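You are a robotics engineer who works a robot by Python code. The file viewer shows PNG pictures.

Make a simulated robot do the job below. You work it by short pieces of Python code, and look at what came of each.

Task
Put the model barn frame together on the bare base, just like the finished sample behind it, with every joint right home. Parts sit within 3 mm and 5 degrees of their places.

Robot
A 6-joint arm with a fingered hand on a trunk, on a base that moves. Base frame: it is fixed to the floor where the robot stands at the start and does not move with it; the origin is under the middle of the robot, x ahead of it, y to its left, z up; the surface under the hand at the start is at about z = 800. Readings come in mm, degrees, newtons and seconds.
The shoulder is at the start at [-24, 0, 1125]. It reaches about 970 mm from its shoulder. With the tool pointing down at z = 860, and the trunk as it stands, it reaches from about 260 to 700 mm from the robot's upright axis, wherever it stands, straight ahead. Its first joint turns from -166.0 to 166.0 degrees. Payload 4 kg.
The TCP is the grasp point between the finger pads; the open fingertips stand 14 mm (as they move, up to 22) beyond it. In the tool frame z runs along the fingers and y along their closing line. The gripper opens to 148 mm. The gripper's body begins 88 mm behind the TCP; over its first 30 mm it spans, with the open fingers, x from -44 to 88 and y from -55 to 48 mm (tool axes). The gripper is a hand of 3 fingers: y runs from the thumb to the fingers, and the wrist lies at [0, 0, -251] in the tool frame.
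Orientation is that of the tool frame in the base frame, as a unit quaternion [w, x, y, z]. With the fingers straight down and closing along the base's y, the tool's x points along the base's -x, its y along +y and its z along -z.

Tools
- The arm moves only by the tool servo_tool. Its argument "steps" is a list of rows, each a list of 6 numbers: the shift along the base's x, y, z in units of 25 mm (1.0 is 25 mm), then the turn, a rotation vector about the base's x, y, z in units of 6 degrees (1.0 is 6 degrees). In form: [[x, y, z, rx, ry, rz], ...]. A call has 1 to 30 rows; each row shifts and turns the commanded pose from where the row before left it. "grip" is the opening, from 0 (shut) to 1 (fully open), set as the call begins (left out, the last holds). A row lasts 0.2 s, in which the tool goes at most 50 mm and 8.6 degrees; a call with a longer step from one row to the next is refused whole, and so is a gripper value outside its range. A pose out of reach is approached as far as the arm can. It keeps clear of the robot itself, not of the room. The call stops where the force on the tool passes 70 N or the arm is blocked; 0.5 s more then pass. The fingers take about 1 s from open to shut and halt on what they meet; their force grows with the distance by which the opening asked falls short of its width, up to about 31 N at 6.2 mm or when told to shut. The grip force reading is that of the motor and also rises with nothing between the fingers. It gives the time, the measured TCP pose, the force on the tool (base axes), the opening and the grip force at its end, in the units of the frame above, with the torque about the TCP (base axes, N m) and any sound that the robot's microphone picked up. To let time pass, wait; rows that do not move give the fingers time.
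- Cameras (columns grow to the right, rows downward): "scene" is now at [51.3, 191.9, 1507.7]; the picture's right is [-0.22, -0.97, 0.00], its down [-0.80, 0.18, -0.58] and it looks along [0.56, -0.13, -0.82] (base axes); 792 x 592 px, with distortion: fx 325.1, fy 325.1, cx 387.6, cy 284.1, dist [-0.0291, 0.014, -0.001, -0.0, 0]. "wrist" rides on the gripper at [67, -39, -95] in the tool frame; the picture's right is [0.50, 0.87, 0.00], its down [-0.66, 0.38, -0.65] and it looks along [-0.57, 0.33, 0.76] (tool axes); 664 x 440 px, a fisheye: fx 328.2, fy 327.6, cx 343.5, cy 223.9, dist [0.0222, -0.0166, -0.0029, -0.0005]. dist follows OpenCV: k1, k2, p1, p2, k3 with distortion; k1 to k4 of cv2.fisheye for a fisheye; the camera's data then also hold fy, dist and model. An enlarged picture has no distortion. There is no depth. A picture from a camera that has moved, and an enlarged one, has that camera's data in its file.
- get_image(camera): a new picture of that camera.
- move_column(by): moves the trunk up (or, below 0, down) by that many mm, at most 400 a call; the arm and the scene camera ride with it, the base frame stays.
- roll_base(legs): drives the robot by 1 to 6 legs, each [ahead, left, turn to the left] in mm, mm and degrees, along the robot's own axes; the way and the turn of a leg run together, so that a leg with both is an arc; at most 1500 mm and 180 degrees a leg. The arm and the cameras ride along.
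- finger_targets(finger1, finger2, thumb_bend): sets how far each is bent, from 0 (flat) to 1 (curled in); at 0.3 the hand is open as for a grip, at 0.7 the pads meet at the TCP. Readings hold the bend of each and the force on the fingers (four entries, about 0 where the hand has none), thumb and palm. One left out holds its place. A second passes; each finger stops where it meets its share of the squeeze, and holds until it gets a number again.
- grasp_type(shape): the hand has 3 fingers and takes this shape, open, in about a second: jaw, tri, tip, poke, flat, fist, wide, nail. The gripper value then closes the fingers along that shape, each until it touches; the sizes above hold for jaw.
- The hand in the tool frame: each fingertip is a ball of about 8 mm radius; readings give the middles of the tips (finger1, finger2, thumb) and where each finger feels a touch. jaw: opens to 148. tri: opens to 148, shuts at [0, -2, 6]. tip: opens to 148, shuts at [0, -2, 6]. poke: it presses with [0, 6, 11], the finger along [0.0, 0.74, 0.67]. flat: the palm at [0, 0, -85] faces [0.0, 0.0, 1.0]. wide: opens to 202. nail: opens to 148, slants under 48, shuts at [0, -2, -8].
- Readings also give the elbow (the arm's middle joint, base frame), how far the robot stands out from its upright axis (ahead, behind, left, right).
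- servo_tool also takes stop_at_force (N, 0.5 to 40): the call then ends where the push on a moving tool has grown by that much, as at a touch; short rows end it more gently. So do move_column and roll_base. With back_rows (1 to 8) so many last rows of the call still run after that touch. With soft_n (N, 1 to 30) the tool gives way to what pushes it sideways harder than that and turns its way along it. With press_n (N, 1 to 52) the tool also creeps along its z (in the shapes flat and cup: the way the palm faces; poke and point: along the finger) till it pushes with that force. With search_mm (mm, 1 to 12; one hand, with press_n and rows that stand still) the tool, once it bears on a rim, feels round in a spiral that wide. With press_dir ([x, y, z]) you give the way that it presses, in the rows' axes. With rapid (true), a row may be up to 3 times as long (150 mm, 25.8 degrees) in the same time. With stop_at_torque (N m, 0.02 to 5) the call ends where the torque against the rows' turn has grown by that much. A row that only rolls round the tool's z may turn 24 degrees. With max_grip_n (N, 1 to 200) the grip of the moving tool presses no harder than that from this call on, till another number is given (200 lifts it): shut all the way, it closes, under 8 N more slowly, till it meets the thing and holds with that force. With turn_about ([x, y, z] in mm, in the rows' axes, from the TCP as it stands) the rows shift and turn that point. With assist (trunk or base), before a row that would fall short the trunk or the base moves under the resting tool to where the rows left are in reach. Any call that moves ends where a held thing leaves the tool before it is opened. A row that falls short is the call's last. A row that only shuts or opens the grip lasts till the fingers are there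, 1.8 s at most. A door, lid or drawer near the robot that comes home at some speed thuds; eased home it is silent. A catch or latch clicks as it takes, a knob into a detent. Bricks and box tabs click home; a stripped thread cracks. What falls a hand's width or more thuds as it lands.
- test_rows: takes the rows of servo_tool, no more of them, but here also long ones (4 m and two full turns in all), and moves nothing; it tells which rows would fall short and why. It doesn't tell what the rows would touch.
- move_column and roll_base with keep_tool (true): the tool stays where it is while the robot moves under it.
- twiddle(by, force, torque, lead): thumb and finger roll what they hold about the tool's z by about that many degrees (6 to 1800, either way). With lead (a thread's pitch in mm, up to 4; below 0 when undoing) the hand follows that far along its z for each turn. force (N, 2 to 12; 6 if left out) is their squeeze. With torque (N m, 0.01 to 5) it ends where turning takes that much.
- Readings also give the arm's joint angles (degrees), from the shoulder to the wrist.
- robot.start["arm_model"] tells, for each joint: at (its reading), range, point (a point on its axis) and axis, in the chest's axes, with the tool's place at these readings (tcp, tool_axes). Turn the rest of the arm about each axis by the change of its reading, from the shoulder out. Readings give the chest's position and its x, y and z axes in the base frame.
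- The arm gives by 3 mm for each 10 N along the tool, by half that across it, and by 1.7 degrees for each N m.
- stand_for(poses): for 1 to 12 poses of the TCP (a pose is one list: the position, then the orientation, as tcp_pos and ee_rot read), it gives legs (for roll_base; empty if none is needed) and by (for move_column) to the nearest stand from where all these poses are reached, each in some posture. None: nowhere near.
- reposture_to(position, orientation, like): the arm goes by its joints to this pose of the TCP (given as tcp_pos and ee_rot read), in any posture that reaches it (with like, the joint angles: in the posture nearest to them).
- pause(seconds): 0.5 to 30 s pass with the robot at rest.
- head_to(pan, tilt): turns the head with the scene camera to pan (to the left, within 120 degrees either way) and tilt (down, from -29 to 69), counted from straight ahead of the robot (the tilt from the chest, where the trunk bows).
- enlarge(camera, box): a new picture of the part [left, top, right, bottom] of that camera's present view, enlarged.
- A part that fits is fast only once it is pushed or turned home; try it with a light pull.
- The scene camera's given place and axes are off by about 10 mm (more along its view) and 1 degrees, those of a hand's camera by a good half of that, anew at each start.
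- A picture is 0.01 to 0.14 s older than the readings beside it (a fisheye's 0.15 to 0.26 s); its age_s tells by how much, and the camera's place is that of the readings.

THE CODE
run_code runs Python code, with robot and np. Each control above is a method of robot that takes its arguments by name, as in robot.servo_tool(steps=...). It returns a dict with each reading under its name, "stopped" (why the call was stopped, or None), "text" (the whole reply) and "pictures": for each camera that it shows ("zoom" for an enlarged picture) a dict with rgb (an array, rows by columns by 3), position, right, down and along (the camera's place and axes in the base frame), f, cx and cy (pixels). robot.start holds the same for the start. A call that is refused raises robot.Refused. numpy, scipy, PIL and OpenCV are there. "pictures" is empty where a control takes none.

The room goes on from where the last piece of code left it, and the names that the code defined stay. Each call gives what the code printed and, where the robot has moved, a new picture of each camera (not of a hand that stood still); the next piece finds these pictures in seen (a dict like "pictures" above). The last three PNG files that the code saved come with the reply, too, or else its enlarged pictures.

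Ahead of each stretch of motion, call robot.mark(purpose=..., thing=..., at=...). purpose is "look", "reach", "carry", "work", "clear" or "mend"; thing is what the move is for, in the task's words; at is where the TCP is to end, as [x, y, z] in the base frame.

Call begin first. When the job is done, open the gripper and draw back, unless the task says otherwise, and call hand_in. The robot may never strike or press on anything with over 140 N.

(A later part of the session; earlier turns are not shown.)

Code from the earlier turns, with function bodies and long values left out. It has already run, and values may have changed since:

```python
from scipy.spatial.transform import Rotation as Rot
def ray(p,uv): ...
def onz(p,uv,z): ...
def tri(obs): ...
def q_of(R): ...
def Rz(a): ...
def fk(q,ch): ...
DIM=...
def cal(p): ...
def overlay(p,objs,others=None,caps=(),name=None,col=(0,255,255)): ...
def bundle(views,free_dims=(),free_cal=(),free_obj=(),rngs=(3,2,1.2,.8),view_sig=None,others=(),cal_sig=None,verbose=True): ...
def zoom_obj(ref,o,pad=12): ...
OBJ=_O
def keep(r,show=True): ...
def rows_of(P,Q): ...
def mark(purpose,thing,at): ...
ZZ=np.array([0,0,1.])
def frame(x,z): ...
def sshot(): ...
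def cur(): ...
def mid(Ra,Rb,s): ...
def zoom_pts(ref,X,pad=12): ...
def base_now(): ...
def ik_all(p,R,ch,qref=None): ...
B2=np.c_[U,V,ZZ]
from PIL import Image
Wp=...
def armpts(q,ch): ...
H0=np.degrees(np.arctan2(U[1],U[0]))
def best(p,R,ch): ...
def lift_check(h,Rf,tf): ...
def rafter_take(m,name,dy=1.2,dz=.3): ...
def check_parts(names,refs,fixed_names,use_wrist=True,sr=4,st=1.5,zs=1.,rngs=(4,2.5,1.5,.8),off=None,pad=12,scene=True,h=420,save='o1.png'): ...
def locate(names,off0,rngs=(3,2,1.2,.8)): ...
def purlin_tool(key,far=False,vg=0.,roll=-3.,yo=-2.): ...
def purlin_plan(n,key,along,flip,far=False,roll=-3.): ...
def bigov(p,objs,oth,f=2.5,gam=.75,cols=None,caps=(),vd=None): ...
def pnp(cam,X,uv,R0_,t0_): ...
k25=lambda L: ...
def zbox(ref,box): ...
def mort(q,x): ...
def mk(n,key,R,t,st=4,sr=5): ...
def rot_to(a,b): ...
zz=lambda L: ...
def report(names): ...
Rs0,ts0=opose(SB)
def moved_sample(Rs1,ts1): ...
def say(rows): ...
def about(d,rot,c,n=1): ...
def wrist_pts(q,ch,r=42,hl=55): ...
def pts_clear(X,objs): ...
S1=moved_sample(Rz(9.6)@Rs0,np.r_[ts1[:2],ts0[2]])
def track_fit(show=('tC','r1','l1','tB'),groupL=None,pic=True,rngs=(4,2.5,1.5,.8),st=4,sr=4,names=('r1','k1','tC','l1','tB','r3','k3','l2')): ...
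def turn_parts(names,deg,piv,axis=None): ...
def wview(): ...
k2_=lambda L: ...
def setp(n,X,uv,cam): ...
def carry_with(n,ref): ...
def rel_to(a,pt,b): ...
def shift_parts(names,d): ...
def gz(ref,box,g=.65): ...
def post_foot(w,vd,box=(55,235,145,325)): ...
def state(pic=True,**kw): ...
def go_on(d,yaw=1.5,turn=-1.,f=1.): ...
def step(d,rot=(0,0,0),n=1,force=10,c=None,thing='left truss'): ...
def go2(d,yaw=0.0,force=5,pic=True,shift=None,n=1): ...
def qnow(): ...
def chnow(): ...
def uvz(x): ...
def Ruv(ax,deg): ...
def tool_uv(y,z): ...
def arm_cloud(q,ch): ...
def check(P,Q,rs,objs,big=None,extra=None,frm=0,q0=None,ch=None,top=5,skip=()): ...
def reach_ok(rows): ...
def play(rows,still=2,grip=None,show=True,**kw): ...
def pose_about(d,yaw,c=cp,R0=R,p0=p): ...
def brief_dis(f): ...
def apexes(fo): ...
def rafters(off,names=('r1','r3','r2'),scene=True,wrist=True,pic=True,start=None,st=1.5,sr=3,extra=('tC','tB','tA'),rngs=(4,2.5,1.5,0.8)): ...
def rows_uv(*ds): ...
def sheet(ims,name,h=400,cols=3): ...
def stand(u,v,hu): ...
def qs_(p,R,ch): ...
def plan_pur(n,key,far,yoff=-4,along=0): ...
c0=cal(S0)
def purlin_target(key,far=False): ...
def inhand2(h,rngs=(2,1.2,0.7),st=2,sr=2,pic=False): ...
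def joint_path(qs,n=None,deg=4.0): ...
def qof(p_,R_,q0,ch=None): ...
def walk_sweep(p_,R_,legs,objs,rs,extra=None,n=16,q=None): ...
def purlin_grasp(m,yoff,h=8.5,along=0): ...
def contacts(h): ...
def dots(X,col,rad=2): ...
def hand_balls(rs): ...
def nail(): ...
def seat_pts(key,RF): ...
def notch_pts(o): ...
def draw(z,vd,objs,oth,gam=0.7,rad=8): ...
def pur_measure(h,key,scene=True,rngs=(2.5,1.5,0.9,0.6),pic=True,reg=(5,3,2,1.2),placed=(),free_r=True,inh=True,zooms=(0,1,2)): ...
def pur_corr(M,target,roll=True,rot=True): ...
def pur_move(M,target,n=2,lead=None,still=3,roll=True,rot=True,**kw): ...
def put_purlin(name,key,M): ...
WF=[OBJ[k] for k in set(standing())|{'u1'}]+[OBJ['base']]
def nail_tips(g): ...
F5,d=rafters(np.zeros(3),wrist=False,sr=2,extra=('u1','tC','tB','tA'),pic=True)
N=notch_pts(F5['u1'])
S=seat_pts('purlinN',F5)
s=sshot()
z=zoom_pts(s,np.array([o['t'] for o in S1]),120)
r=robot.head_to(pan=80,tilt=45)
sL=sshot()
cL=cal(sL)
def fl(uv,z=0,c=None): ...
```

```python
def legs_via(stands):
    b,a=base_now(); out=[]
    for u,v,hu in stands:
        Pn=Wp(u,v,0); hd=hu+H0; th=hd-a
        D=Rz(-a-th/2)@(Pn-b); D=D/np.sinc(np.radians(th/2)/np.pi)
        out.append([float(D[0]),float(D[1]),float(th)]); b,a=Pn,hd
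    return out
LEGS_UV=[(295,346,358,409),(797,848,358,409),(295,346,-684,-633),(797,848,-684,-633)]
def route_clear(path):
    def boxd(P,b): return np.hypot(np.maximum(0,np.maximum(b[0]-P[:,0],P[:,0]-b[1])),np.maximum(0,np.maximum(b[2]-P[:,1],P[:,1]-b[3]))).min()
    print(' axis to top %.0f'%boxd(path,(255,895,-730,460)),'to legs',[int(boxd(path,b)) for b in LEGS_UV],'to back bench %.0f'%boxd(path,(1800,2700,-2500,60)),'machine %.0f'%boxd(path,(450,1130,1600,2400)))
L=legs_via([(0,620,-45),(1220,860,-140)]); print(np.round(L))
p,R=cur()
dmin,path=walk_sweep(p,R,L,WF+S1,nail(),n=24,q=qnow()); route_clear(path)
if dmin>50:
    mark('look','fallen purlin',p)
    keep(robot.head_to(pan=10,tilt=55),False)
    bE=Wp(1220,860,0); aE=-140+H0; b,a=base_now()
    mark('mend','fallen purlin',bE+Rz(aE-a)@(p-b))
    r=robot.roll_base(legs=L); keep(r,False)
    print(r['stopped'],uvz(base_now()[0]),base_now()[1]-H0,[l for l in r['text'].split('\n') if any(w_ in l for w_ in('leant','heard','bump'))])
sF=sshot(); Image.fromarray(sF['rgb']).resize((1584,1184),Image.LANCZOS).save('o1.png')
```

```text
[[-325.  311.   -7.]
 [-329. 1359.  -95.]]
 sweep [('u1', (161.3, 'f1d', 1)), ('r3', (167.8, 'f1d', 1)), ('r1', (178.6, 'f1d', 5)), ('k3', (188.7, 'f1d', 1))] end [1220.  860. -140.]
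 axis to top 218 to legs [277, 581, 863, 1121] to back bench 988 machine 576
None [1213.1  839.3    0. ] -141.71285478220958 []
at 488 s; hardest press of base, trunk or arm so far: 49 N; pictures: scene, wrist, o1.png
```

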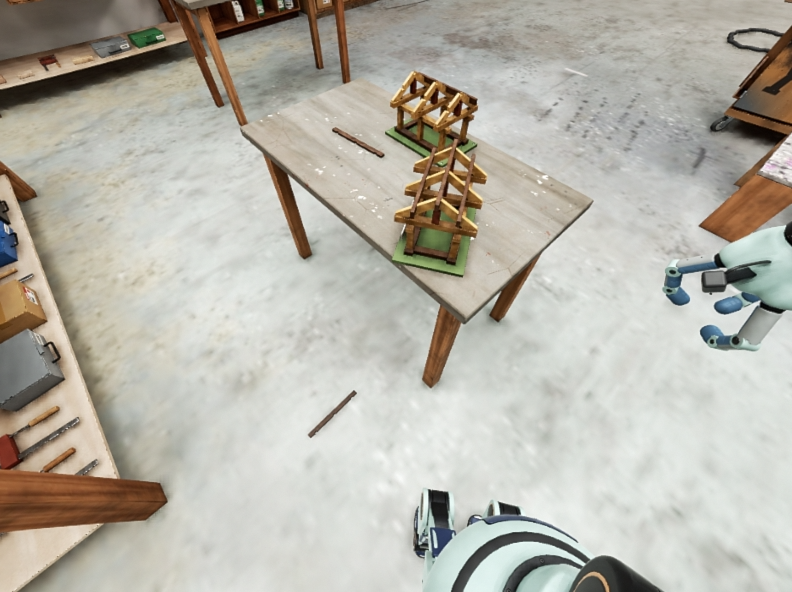

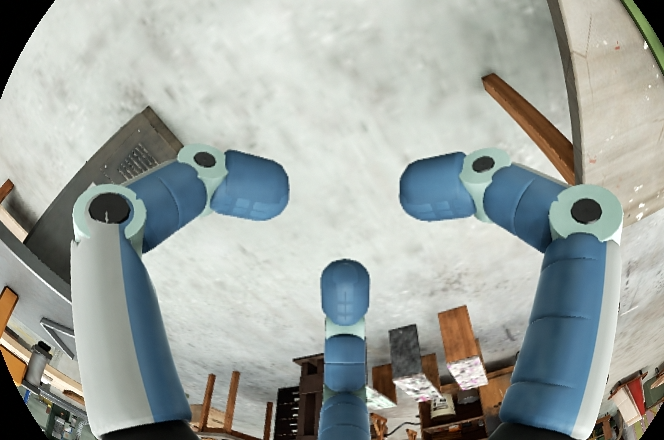

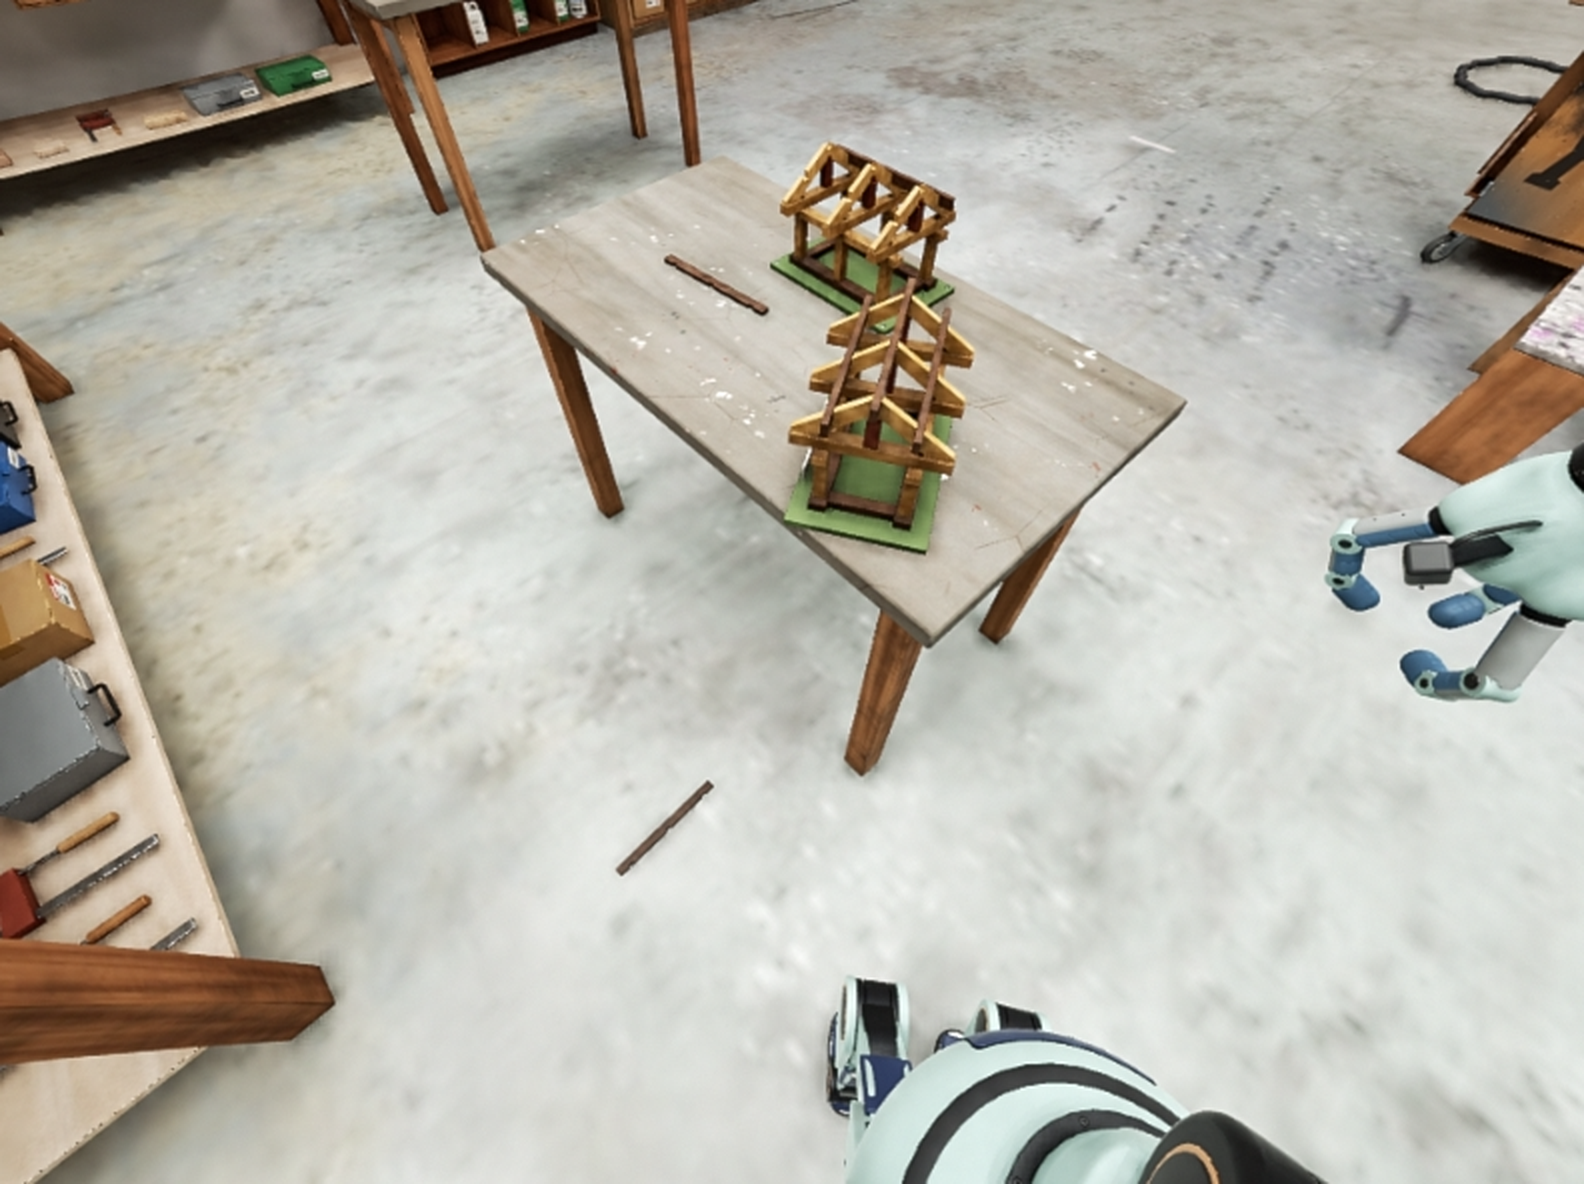

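```python
cF=cal(sF)
print('corners',fl((931,633),800.8,cF),fl((1185,401),800.8,cF),fl((483,256),800.8,cF),fl((721,156),800.8,cF))
print('legs',fl((862,775),0,cF),fl((612,517),0,cF),fl((996,643),0,cF),'back bench leg',fl((333,1002),0,cF))
a=onz(cF,(709/2-.25,786/2-.25),5)[0]; b=onz(cF,(621/2-.25,871/2-.25),5)[0]; print(uvz(a),uvz(b),np.linalg.norm(a-b))
z=zoom_pts(sF,[a,b],25); Image.fromarray((255*(z['rgb']/255.)**0.8).astype('uint8')).resize((1400,int(1400*z['rgb'].shape[0]/z['rgb'].shape[1])),Image.LANCZOS).save('o1.png')
C3=(a+b)/2
for tilt in (0,):
    d=(b-a)/np.linalg.norm(b-a)
    for sg in (1,-1):
        R_=np.c_[sg*d,np.cross(-ZZ,sg*d),-ZZ]
        t=robot.stand_for(poses=[list(map(float,np.r_[C3[:2],0.0]))+list(map(float,q_of(R_)))])
        print(uvz(R_[:,1]),t['text'][:400].split('\ntime_s')[0],{k:t[k] for k in t if k in('legs','by')})
```

```text
corners [903. 459. 801.] [264. 462. 801.] [ 899. -722.  801.] [ 264. -729.  801.]
legs [859. 411.   0.] [ 850. -630.    0.] [347. 410.   0.] back bench leg [1956.   21.    0.]
[1138.6  191.7    5. ] [1394.3  205.7    5. ] 255.99399696117752
[ 0.1 -1.   0. ] legs: None
by: None {'legs': None, 'by': None}
[-0.1  1.   0. ] legs: None
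by: None {'legs': None, 'by': None}
at 488 s; hardest press of base, trunk or arm so far: 49 N; pictures: scene, wrist, o1.png
```

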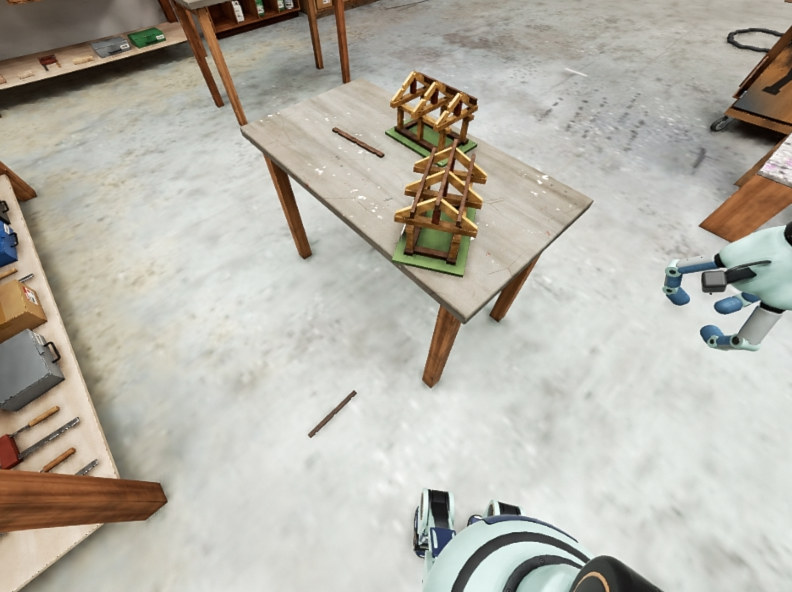

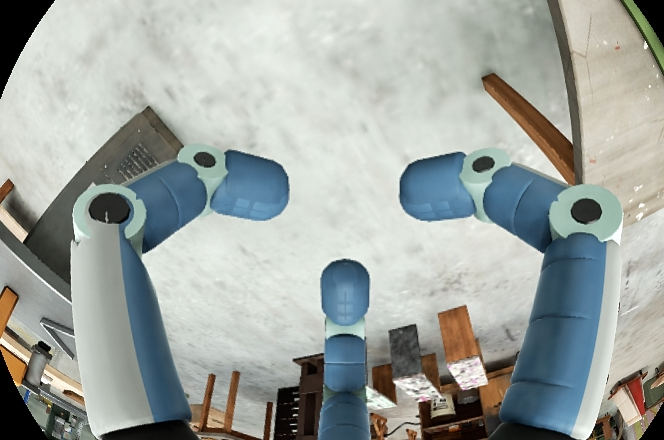

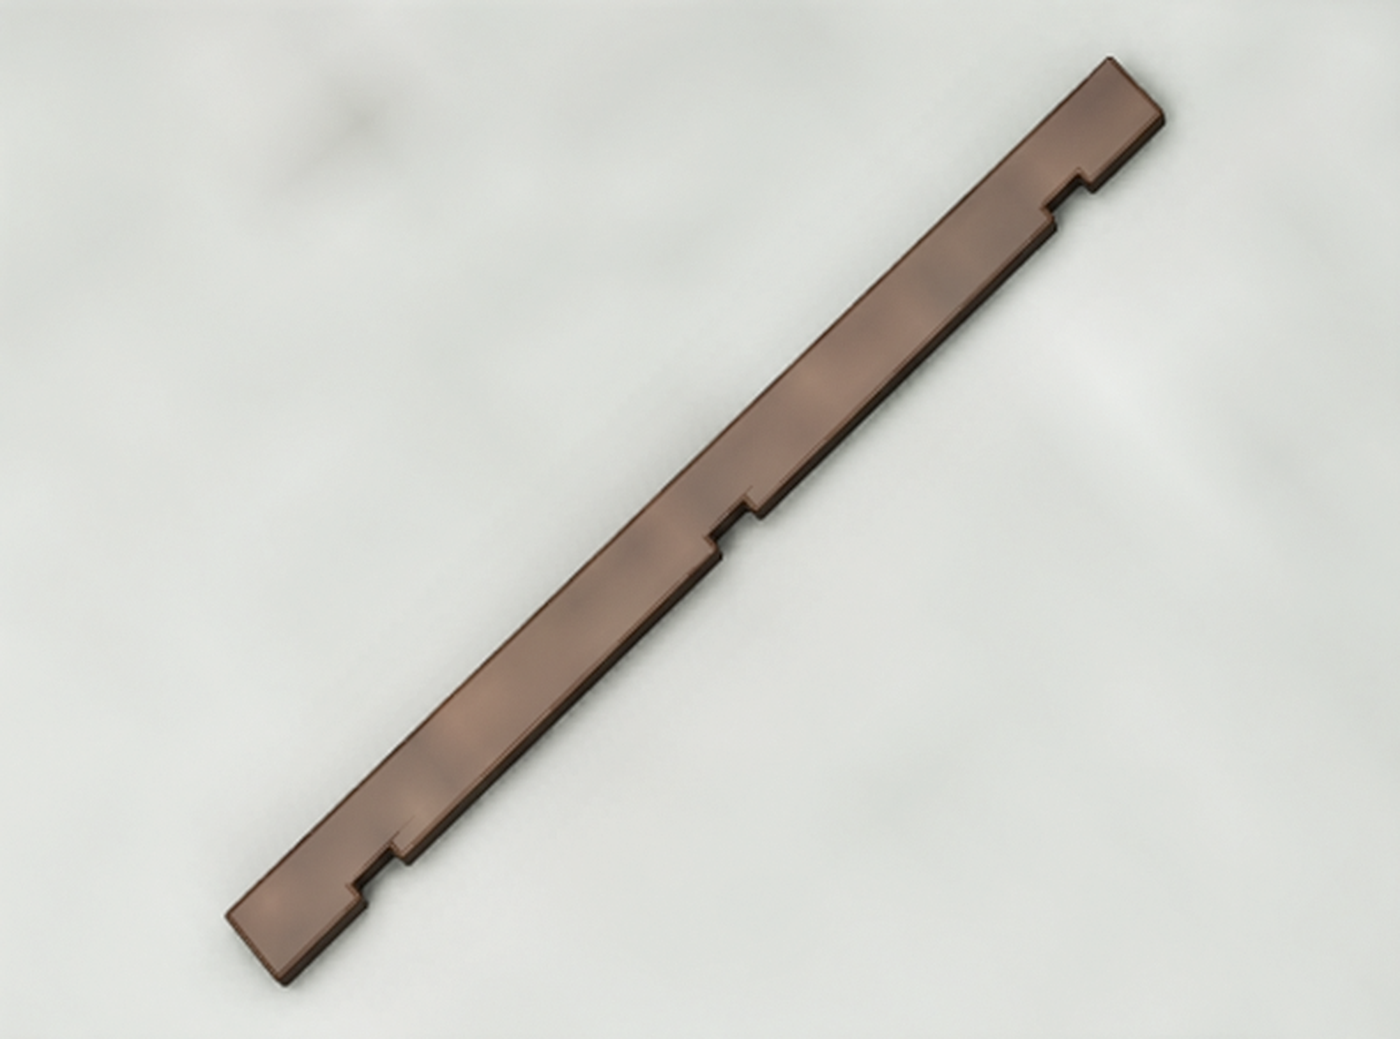

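```python
print(q_of(np.eye(3)))
def sf(p_,R_):
    t=robot.stand_for(poses=[[float(x) for x in np.r_[p_,q_of(R_)]]]); return t['legs'],t['by']
for z_ in (0,15,30,60,100,150,200,300):
    for y_ in ((0,1,0),(0,-1,0),(1,0,0)):
        R_=tool_uv(y_,(0,0,-1)); print(z_,y_,sf(np.r_[C3[:2],z_],R_),end=' | ')
    print()
for tl in (15,30,45):
    for z_ in (0,15,30):
        R_=tool_uv((1,0,0),(0,-np.sin(np.radians(tl)),-np.cos(np.radians(tl)))); print('tilt',tl,z_,sf(np.r_[C3[:2],z_],R_),end=' | ')
    print()
print(robot.start['arm_model'])
```

```text
[1.0, 0.0, 0.0, 0.0]
0 (0, 1, 0) (None, None) | 0 (0, -1, 0) (None, None) | 0 (1, 0, 0) (None, None) | 
15 (0, 1, 0) (None, None) | 15 (0, -1, 0) (None, None) | 15 (1, 0, 0) (None, None) | 
30 (0, 1, 0) (None, None) | 30 (0, -1, 0) (None, None) | 30 (1, 0, 0) (None, None) | 
60 (0, 1, 0) (None, None) | 60 (0, -1, 0) (None, None) | 60 (1, 0, 0) (None, None) | 
100 (0, 1, 0) ([[300.0, 300.0, 0.0]], -200.0) | 100 (0, -1, 0) ([[300.0, 300.0, 0.0]], -200.0) | 100 (1, 0, 0) ([[150.0, 375.0, 0.0]], -200.0) | 
150 (0, 1, 0) ([[300.0, 300.0, 0.0]], -200.0) | 150 (0, -1, 0) ([[300.0, 300.0, 0.0]], -200.0) | 150 (1, 0, 0) ([[300.0, 300.0, 0.0]], -200.0) | 
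200 (0, 1, 0) ([[150.0, 300.0, 0.0]], -200.0) | 200 (0, -1, 0) ([[150.0, 300.0, 0.0]], -200.0) | 200 (1, 0, 0) ([[150.0, 300.0, 0.0]], -200.0) | 
300 (0, 1, 0) ([[150.0, 150.0, 0.0]], -200.0) | 300 (0, -1, 0) ([[150.0, 150.0, 0.0]], -200.0) | 300 (1, 0, 0) ([[150.0, 150.0, 0.0]], -200.0) | 
tilt 15 0 (None, None) | tilt 15 15 (None, None) | tilt 15 30 (None, None) | 
tilt 30 0 (None, None) | tilt 30 15 (None, None) | tilt 30 30 (None, None) | 
tilt 45 0 (None, None) | tilt 45 15 (None, None) | tilt 45 30 (None, None) | 
{'at': [32.74, -6.44, 0.0, 115.63, 4.53, 64.46, -124.46], 'range': [[-164.0, 164.0], [-84.0, 118.0], [0.0, 0.0], [2.0, 147.0], [-164.0, 164.0], [-115.0, 115.0], [-172.0, 172.0]], 'point': [[30.0, 0.0, -167.5], [30.0, 0.0, 0.0], [19.4, 6.8, 111.6], [26.5, 2.3, 376.3], [124.8, -61.0, 375.8], [311.5, -181.0, 298.6], [320.8, -181.0, 229.2]], 'axis': [[0.0, 0.0, -1.0], [0.5408, 0.8411, 0.0], [0.0, 0.0, 0.0], [0.5408, 0.8411, 0.0], [0.7944, -0.5107, -0.3288], [0.561, 0.8245, 0.0746], [0.1323, -0.0003, -0.9912]], 'slides': [False, False, False, False, False, False, False], 'tcp': [344.7, -181.1, 50.1], 'tool_axes': [[-0.9912, 0.0001, -0.1323], [0.0002, 1.0, -0.0003], [0.1323, -0.0003, -0.9912]]}
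at 488 s; hardest press of base, trunk or arm so far: 49 N; pictures: scene, wrist
```

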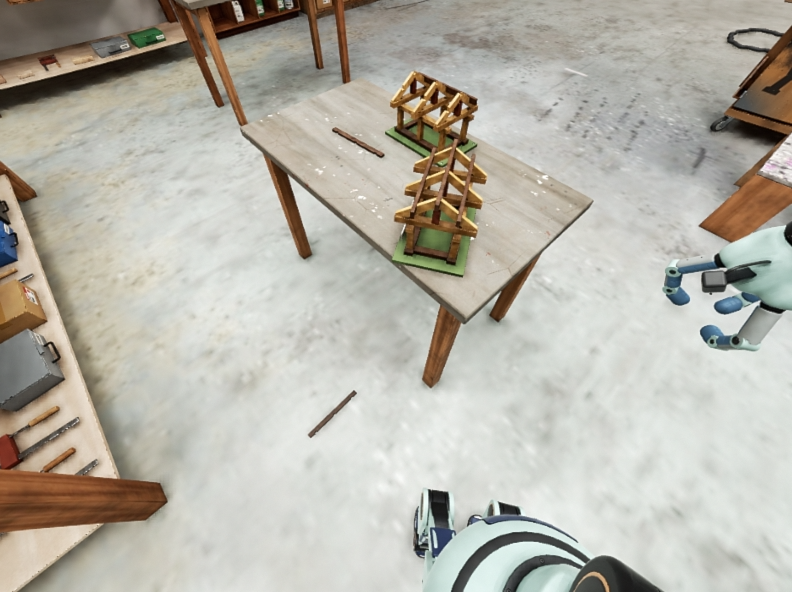

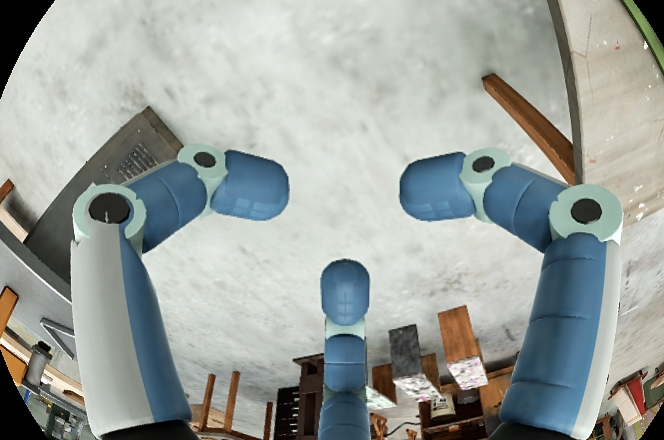

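```python
from scipy.optimize import minimize
c_,Rc=chnow(); b,a=base_now()
def rel_base(x): return (Rz(-a)@(x-b)).round(0)
for by in (-200,-275):
  for q0_ in (0,-45,-75,60):
    ch_=(c_+np.array([0,0,by]),Rc); best=None
    for q3_ in np.arange(2,120,1.0):
        q=np.array([q0_,118,0,q3_,0,0,0.]); A=np.array(armpts(q,ch_)); pz=fk(q,ch_); wc=pz[0]-251*pz[1][:,2]
        if best is None or wc[2]<best[0]: best=(wc[2],q3_,rel_base(wc),rel_base(A[3]))
    print(by,q0_,'lowest tcp %.0f'%(best[0]-251),best[1:])
# finer probing of stand_for
for z_ in (95,90,80,70,65):
    out=[]
    for dx,dy in ((0,0),(37,0),(0,37),(37,37),(75,0),(110,20)):
        R_=tool_uv((0,1,0),(0,0,-1)); pt=np.r_[C3[:2],z_]+Rz(a)@np.array([dx,dy,0.]); l,by=sf(pt,R_)
        out.append(None if l is None else ((rel_base(pt)[:2]-np.array(l[0][:2] if l else [0,0])).tolist(),l[0][2] if l else 0,by))
    print(z_,out)
```

```text
-200 0 lowest tcp 78 (np.float64(61.0), array([260.,  -4., 329.]), array([262.,  -4., 677.]))
-200 -45 lowest tcp 92 (np.float64(63.0), array([150., 241., 343.]), array([173., 218., 689.]))
-200 -75 lowest tcp 112 (np.float64(66.0), array([ -8., 314., 363.]), array([ 35., 300., 707.]))
-200 60 lowest tcp 101 (np.float64(64.0), array([  71., -296.,  352.]), array([ 105., -274.,  697.]))
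-275 0 lowest tcp 3 (np.float64(61.0), array([260.,  -4., 254.]), array([262.,  -4., 602.]))
-275 -45 lowest tcp 17 (np.float64(63.0), array([150., 241., 268.]), array([173., 218., 614.]))
-275 -75 lowest tcp 37 (np.float64(66.0), array([ -8., 314., 288.]), array([ 35., 300., 632.]))
-275 60 lowest tcp 26 (np.float64(64.0), array([  71., -296.,  277.]), array([ 105., -274.,  622.]))
95 [([55.0, 236.0], 0.0, -200.0), ([92.0, 236.0], 0.0, -200.0), ([130.0, 198.0], 0.0, -200.0), ([92.0, 198.0], 0.0, -200.0), ([205.0, 161.0], 0.0, -200.0), ([90.0, 181.0], 0.0, -200.0)]
90 [([205.0, 236.0], 0.0, -200.0), ([167.0, 236.0], 0.0, -200.0), ([130.0, 273.0], 0.0, -200.0), ([167.0, 273.0], 0.0, -200.0), ([205.0, 236.0], 0.0, -200.0), ([165.0, 256.0], 0.0, -200.0)]
80 [([205.0, 236.0], 0.0, -200.0), ([242.0, 236.0], 0.0, -200.0), ([280.0, 198.0], 0.0, -200.0), ([167.0, 273.0], 0.0, -200.0), ([205.0, 236.0], 0.0, -200.0), ([165.0, 256.0], 0.0, -200.0)]
70 [([205.0, 236.0], 0.0, -200.0), None, ([205.0, -252.0], 0.0, -200.0), ([242.0, 198.0], 0.0, -200.0), ([205.0, 236.0], 0.0, -200.0), ([165.0, 256.0], 0.0, -200.0)]
65 [None, None, None, None, None, ([165.0, 256.0], 0.0, -200.0)]
at 488 s; hardest press of base, trunk or arm so far: 49 N; pictures: scene, wrist
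```

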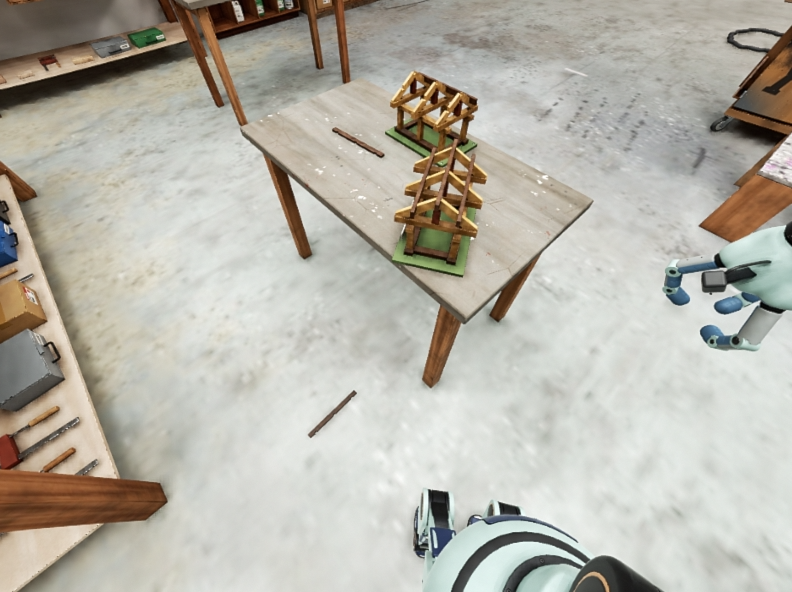

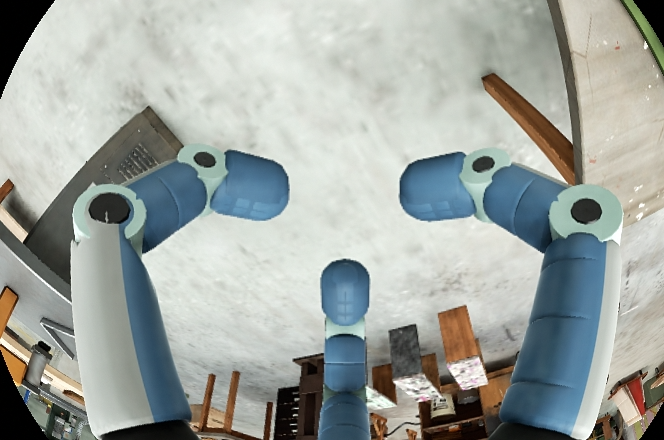

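```python
p,R=cur(); print(uvz(p))
mark('mend','fallen purlin',p-np.array([0,0,275.]))
r=robot.move_column(by=-275); keep(r,False)
print(r['text'][:1500])
sD=sshot(); Image.fromarray(sD['rgb']).resize((1584,1184),Image.LANCZOS).save('o1.png')
```

```text
[ 841.6  750.6 1123. ]
time_s: 491.6
tcp_pos: [588.8, 962.2, 847.7]
ee_rot: [0.003, 0.935, -0.356, -0.011]
force: [0.6, -0.6, -0.2]
wrist_torque: [0.02, -0.02, 0.02]
grip_width: 42.2
finger_force: 0.0
shape: nail
bend: [0.62, 0.62, 0.51]
finger forces: [0.1, 0.0, 0.0, 0.0, 0.1, 0.0]
fingertips: [[24.4, 15.2, -8.0], [-25.3, 15.1, -7.9], [0.8, -30.0, -7.6]]
joint angles: [28.4, -9.3, 0.0, 114.1, 6.6, 61.9, -24.5]
elbow: [890.1, 1093.8, 1223.0]
trunk travel left (down, up): [0.0, 317.0]
robot x, y, heading: [920.6, 1152.7, -125.0]
stands out: [397.0, 307.0, 338.0, 260.0]
chest position: [941.3, 1183.0, 858.7]
chest axes: [[-0.5632, -0.79, -0.2425], [0.8143, -0.5805, 0.0], [-0.1408, -0.1975, 0.9702]]
head pan, tilt: [10.0, 54.9]
hardest press of base, trunk or arm so far: 49 N
stops so far: 1, the hardest at 77 N
at 492 s; hardest press of base, trunk or arm so far: 49 N; pictures: scene, wrist, o1.png
```

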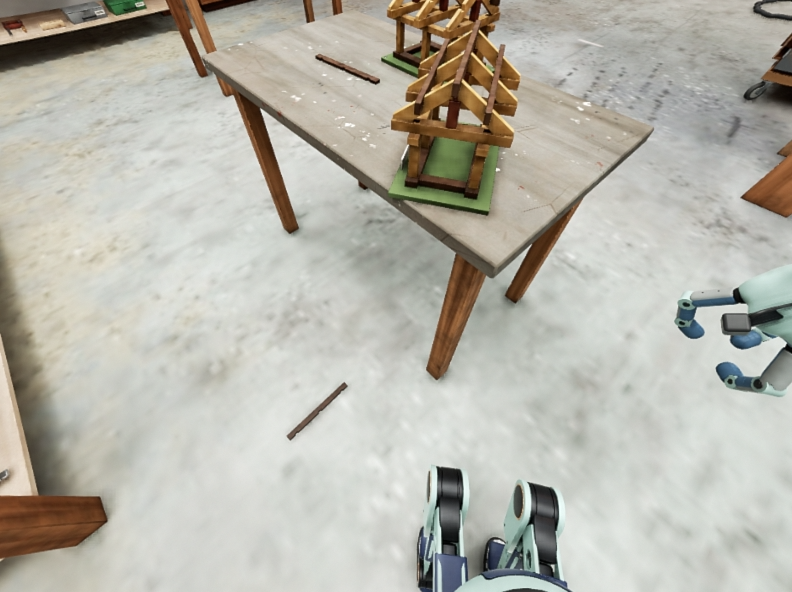

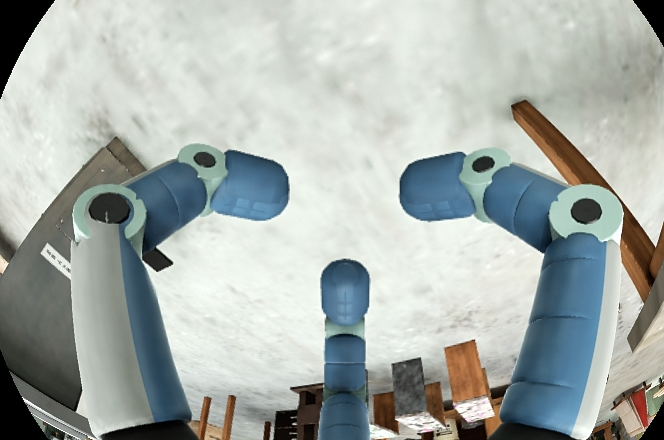

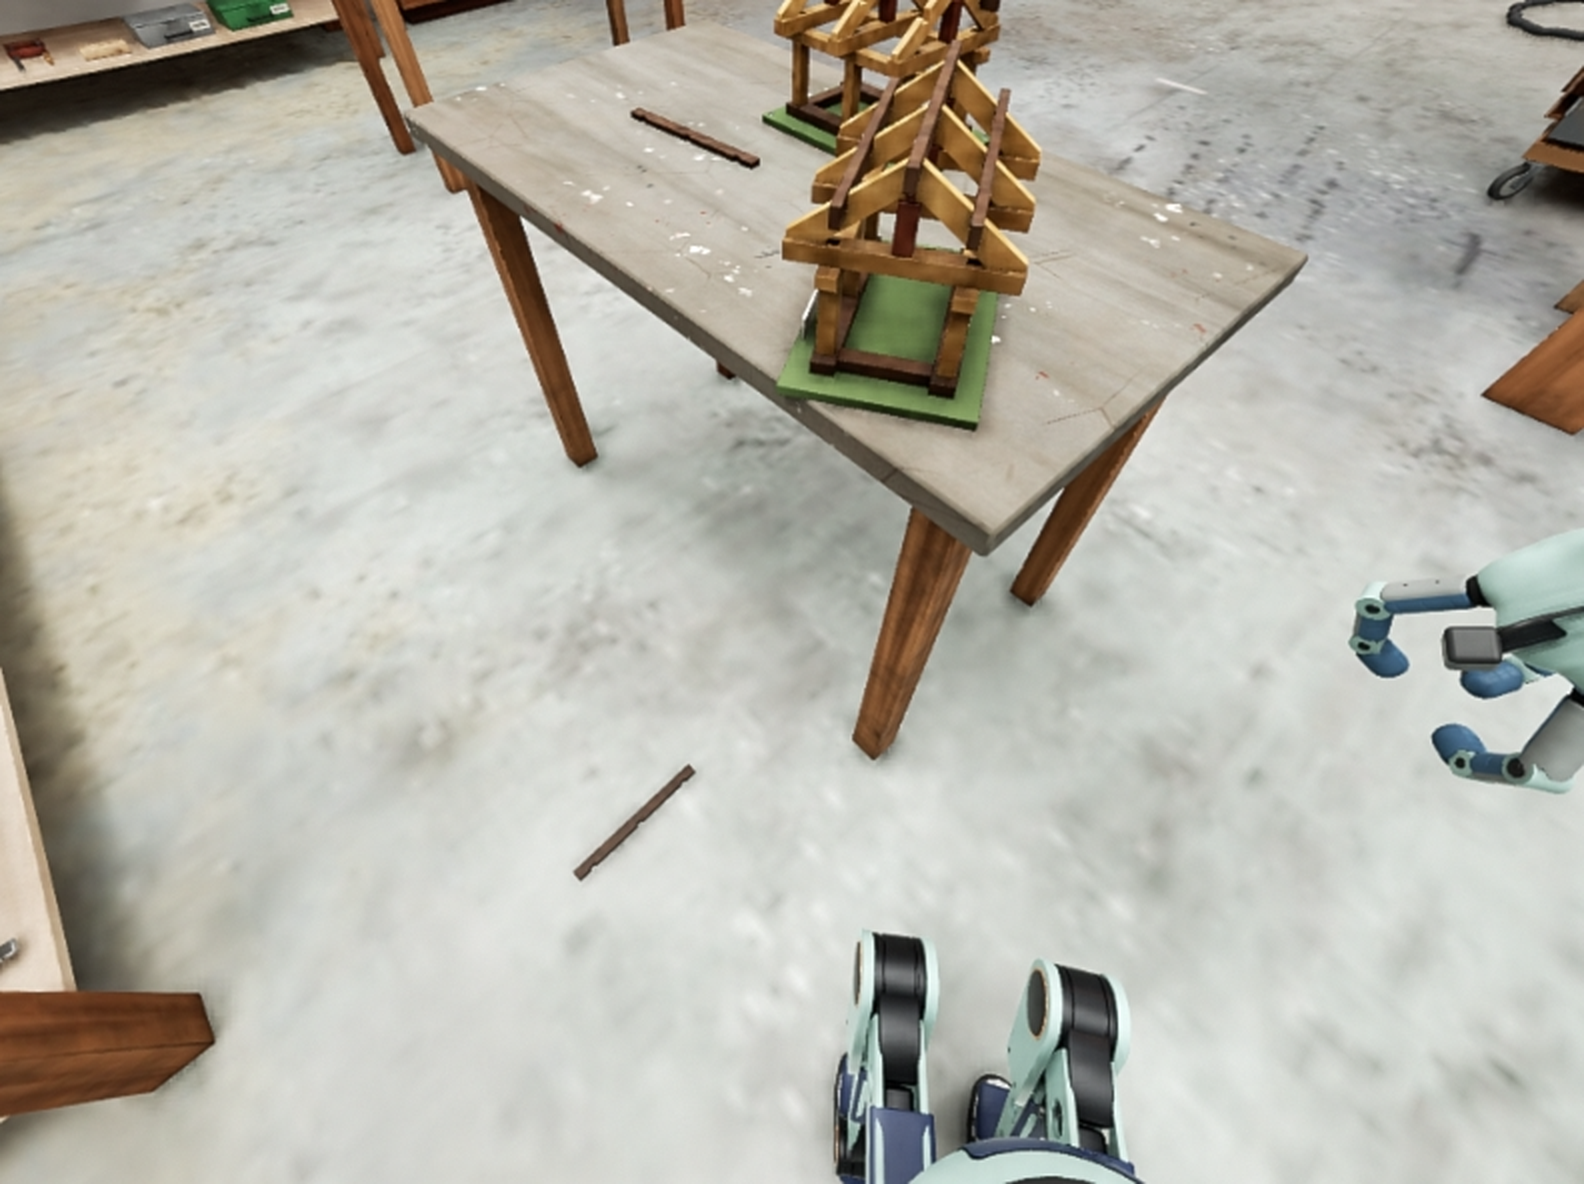

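```python
ch=chnow(); b,a=base_now(); p,R=cur()
for q0_ in (0,-30,-45,-60,30,45,60):
    best=None
    for q3_ in np.arange(2,120,1.0):
        q=np.array([q0_,118,0,q3_,0,0,0.]); pz=fk(q,ch); wc=pz[0]-251*pz[1][:,2]
        if best is None or wc[2]<best[0]: best=(wc[2],q3_,rel_base(wc))
    print(q0_,'lowest tcp %.0f'%(best[0]-251),best[1:])
def probe(wps_):
    P_=np.array([p]+[w_[0] for w_ in wps_]); Q_=Rot.from_matrix(np.array([R]+[w_[1] for w_ in wps_]))
    t=robot.test_rows(steps=[list(map(float,x)) for x in rows_of(P_,Q_)])['text'].split('\nfingertips')[0]
    return t
Rdown=frame(R[:,0]*[1,1,0],-ZZ)
for bear in (-30,-40,-50,-60,30,40,50,60):
    out=[]
    for dist in (240,270,300,330,360,390):
        dv=Rz(a+bear)@np.array([1.,0,0]); Rb=Rz(bear+28)@Rdown
        t=probe([(b+dv*480+ZZ*700,Rb),(b+dv*480+ZZ*350,Rb),(b+dv*(dist+60)+ZZ*120,Rb),(b+dv*dist+ZZ*25,Rb),(b+dv*dist+ZZ*-3,Rb)])
        if t.startswith('every'): out.append('%d OK'%dist)
        else:
            import re
            mm_=re.search(r'row (\d[\d, ]*) \(row \d+: (.*?); short by ([\d.]+) mm and ([\d.]+)',t)
            out.append('%d [%s %s %s]'%(dist,mm_.group(1),mm_.group(2)[-14:],mm_.group(3)) if mm_ else t[:80])
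    print(bear,out)
```

```text
0 lowest tcp -26 (np.float64(54.0), array([246.,  -3., 225.]))
-30 lowest tcp -13 (np.float64(56.0), array([186., 191., 238.]))
-45 lowest tcp 1 (np.float64(58.0), array([118., 263., 252.]))
-60 lowest tcp 20 (np.float64(61.0), array([ 34., 308., 271.]))
30 lowest tcp -13 (np.float64(56.0), array([ 182., -196.,  238.]))
45 lowest tcp 1 (np.float64(58.0), array([ 114., -267.,  252.]))
60 lowest tcp 20 (np.float64(61.0), array([  29., -310.,  271.]))
-30 ["240 [4, 5 e robot's body 78.0]", "270 [4, 5 e robot's body 72.0]", "300 [4, 5 e robot's body 48.0]", "330 [4, 5 e robot's body 8.0]", '360 OK', '390 [5  the shoulder) 8.0]']
-40 ["240 [4, 5 e robot's body 78.0]", "270 [4, 5 e robot's body 74.0]", "300 [4, 5 e robot's body 51.0]", "330 [4, 5 e robot's body 10.0]", '360 OK', '390 [5  the shoulder) 9.0]']
-50 ["240 [4, 5 e robot's body 80.0]", "270 [4, 5 e robot's body 73.0]", "300 [4, 5 e robot's body 50.0]", "330 [4, 5 e robot's body 11.0]", '360 OK', '390 [5  the shoulder) 13.0]']
-60 ["240 [4, 5 e robot's body 78.0]", "270 [4, 5 e robot's body 72.0]", "300 [4, 5 e robot's body 50.0]", "330 [4, 5 e robot's body 11.0]", '360 [5  the shoulder) 8.0]', '390 [5  the shoulder) 18.0]']
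30 ["240 [4, 5 e robot's body 80.0]", "270 [4, 5 e robot's body 72.0]", "300 [4, 5 e robot's body 48.0]", "330 [4, 5 e robot's body 9.0]", '360 OK', '390 [5  the shoulder) 6.0]']
40 ["240 [4, 5 e robot's body 78.0]", "270 [4, 5 e robot's body 73.0]", "300 [4, 5 e robot's body 48.0]", "330 [4, 5 e robot's body 11.0]", '360 OK', '390 [5  the shoulder) 9.0]']
50 ["240 [4, 5 e robot's body 76.0]", "270 [4, 5 e robot's body 71.0]", "300 [4, 5 e robot's body 47.0]", "330 [4, 5 e robot's body 9.0]", '360 OK', '390 [5  the shoulder) 13.0]']
60 ["240 [4, 5 e robot's body 78.0]", "270 [4, 5 e robot's body 73.0]", "300 [4, 5 e robot's body 49.0]", "330 [4, 5 e robot's body 8.0]", '360 [5  the shoulder) 9.0]', '390 [5  the shoulder) 19.0]']
at 492 s; hardest press of base, trunk or arm so far: 49 N; pictures: scene, wrist
```

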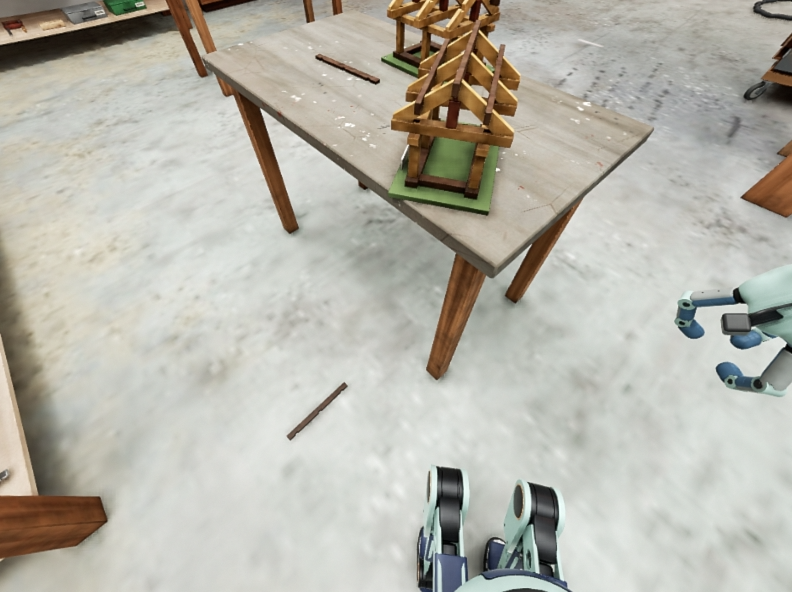

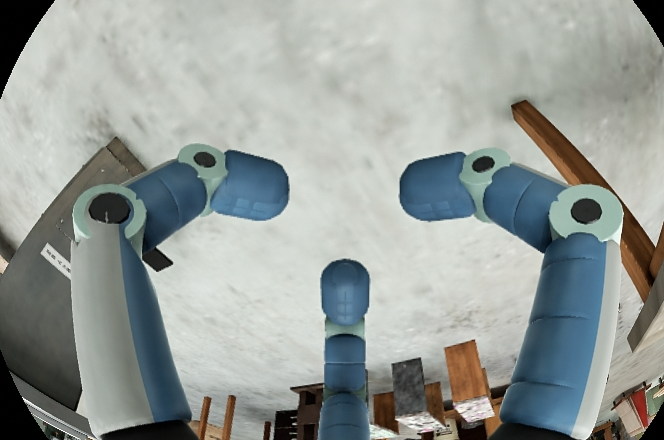

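```python
cD=cal(sD)
def rayb(uv):
    d=ray(cD,(uv[0]/2,uv[1]/2)); d=np.array(d).reshape(-1)[:3]; return Rz(-a)@(cD['position']-b),Rz(-a)@d
for L_,R_ in (((900,935),(1090,968)),((900,985),(1088,1015))):
    o1,d1=rayb(L_); o2,d2=rayb(R_); m_=np.array([1,-1,1.])
    t_=np.linalg.lstsq(np.c_[d1,-d2*m_],o2*m_-o1,rcond=None)[0]; print('knee',(o1+d1*t_[0]).round(0),(o2+d2*t_[1]).round(0))
print('foot toe',(Rz(-a)@(onz(cD,(990/2,1077/2),30)[0]-b)).round(0))
for bear in (0,-15,-25,-35,-45):
    out=[]
    for dist in (335,340,345,350,355,360,370,380):
        dv=Rz(a+bear)@np.array([1.,0,0]); Rb=Rz(bear+28)@Rdown
        res=None
        for z_ in (-20,-15,-10,-5,0):
            t=probe([(b+dv*480+ZZ*700,Rb),(b+dv*480+ZZ*350,Rb),(b+dv*(dist+60)+ZZ*120,Rb),(b+dv*dist+ZZ*25,Rb),(b+dv*dist+ZZ*z_,Rb)])
            if t.startswith('every'): res=z_; break
        qq=[q for q,m_ in ik_all(b+dv*dist+ZZ*-1.5,Rb,ch)]
        out.append((dist,res,None if not qq else (int(qq[0][1]),int(qq[0][3]))))
    print(bear,out)
```

```text
knee [204. 105. 399.] [ 204. -105.  399.]
knee [155. 101. 392.] [ 160. -101.  392.]
foot toe [ 79. -91.  30.]
0 [(335, None, (114, 45)), (340, -15, (114, 44)), (345, -15, (114, 42)), (350, -15, (115, 41)), (355, -10, (115, 39)), (360, -10, (116, 38)), (370, -5, (117, 34)), (380, -5, (119, 28))]
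-15 [(335, None, (114, 45)), (340, -15, (114, 44)), (345, -15, (115, 43)), (350, -10, (115, 41)), (355, -10, (116, 39)), (360, -10, (116, 38)), (370, -5, (117, 34)), (380, 0, (119, 29))]
-25 [(335, None, (115, 46)), (340, -15, (115, 44)), (345, -10, (115, 43)), (350, -10, (116, 41)), (355, -10, (116, 40)), (360, -10, (117, 38)), (370, -5, (118, 34)), (380, 0, (119, 29))]
-35 [(335, None, (115, 46)), (340, -10, (116, 44)), (345, -10, (116, 43)), (350, -10, (116, 41)), (355, -5, (117, 40)), (360, -5, (117, 38)), (370, 0, (119, 34)), (380, 0, (120, 29))]
-45 [(335, None, (116, 46)), (340, -10, (117, 45)), (345, -10, (117, 43)), (350, -5, (117, 42)), (355, -5, (118, 40)), (360, -5, (118, 38)), (370, 0, (120, 35)), (380, None, (121, 30))]
at 492 s; hardest press of base, trunk or arm so far: 49 N; pictures: scene, wrist
```

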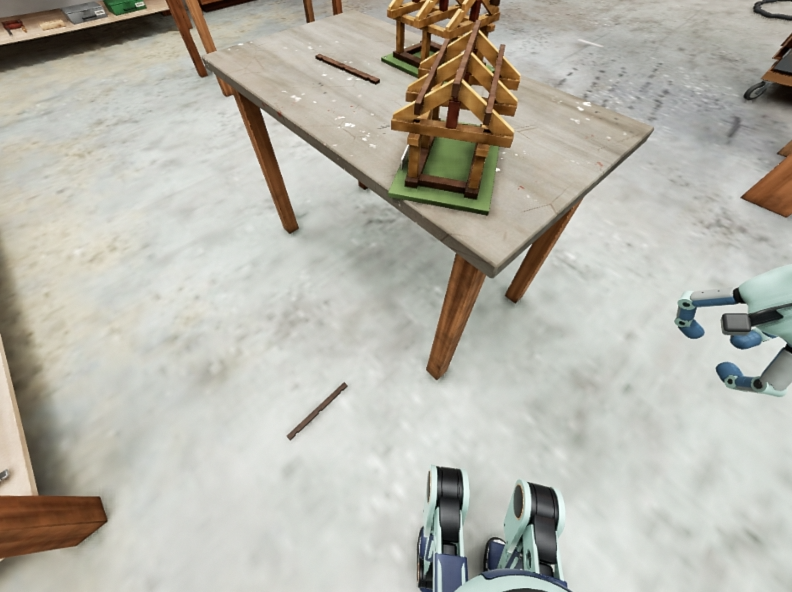

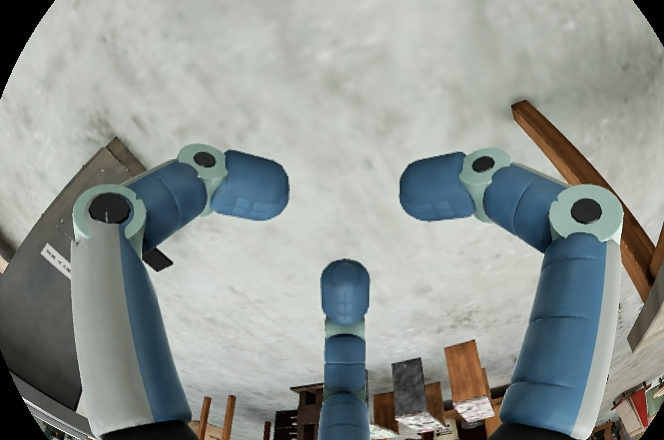

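```python
def floor_fit(ref,t0,yaw0,rngs=(12,7,4,2,1)):
    R0_=Rz(yaw0); o=dict(name='u3',kind='purlin',R=R0_.copy(),t=np.array([t0[0],t0[1],DIM['ut']/2]),c=[0,0,0])
    o['prior']=(o['R'].copy(),o['t'].copy(),np.array([30,30,0.05]),np.array([0.05,0.05,10]))
    z=zoom_obj(ref,o,30)
    r=bundle([(z,[o])],free_obj=[o],rngs=rngs,verbose=True)
    return o,overlay(z,[o])
A_=onz(cD,(689/2-.25,769/2-.25),5)[0]; B_=onz(cD,(578/2-.25,877/2-.25),5)[0]; print(uvz(A_),uvz(B_),np.linalg.norm(A_-B_))
d=A_-B_; yaw0=np.degrees(np.arctan2(d[1],d[0]))
_zt=DIM['zt']
o3,im=floor_fit(sshot(),(A_+B_)/2,yaw0)
print(uvz(o3['t']),(B2.T@o3['R']).round(3).tolist())
sheet([im],'o1.png',600,1)
```

```text
[1136.6  187.7    5. ] [1399.6  207.4    5. ] 263.69255542266114
fit: [('s392', 'u3', 240, 0.11)]
[1266.2  198.8    4.8] [[-0.998, 0.056, 0.0], [-0.056, -0.998, -0.0], [0.0, -0.0, 1.0]]
at 492 s; hardest press of base, trunk or arm so far: 49 N; pictures: o1.png
```

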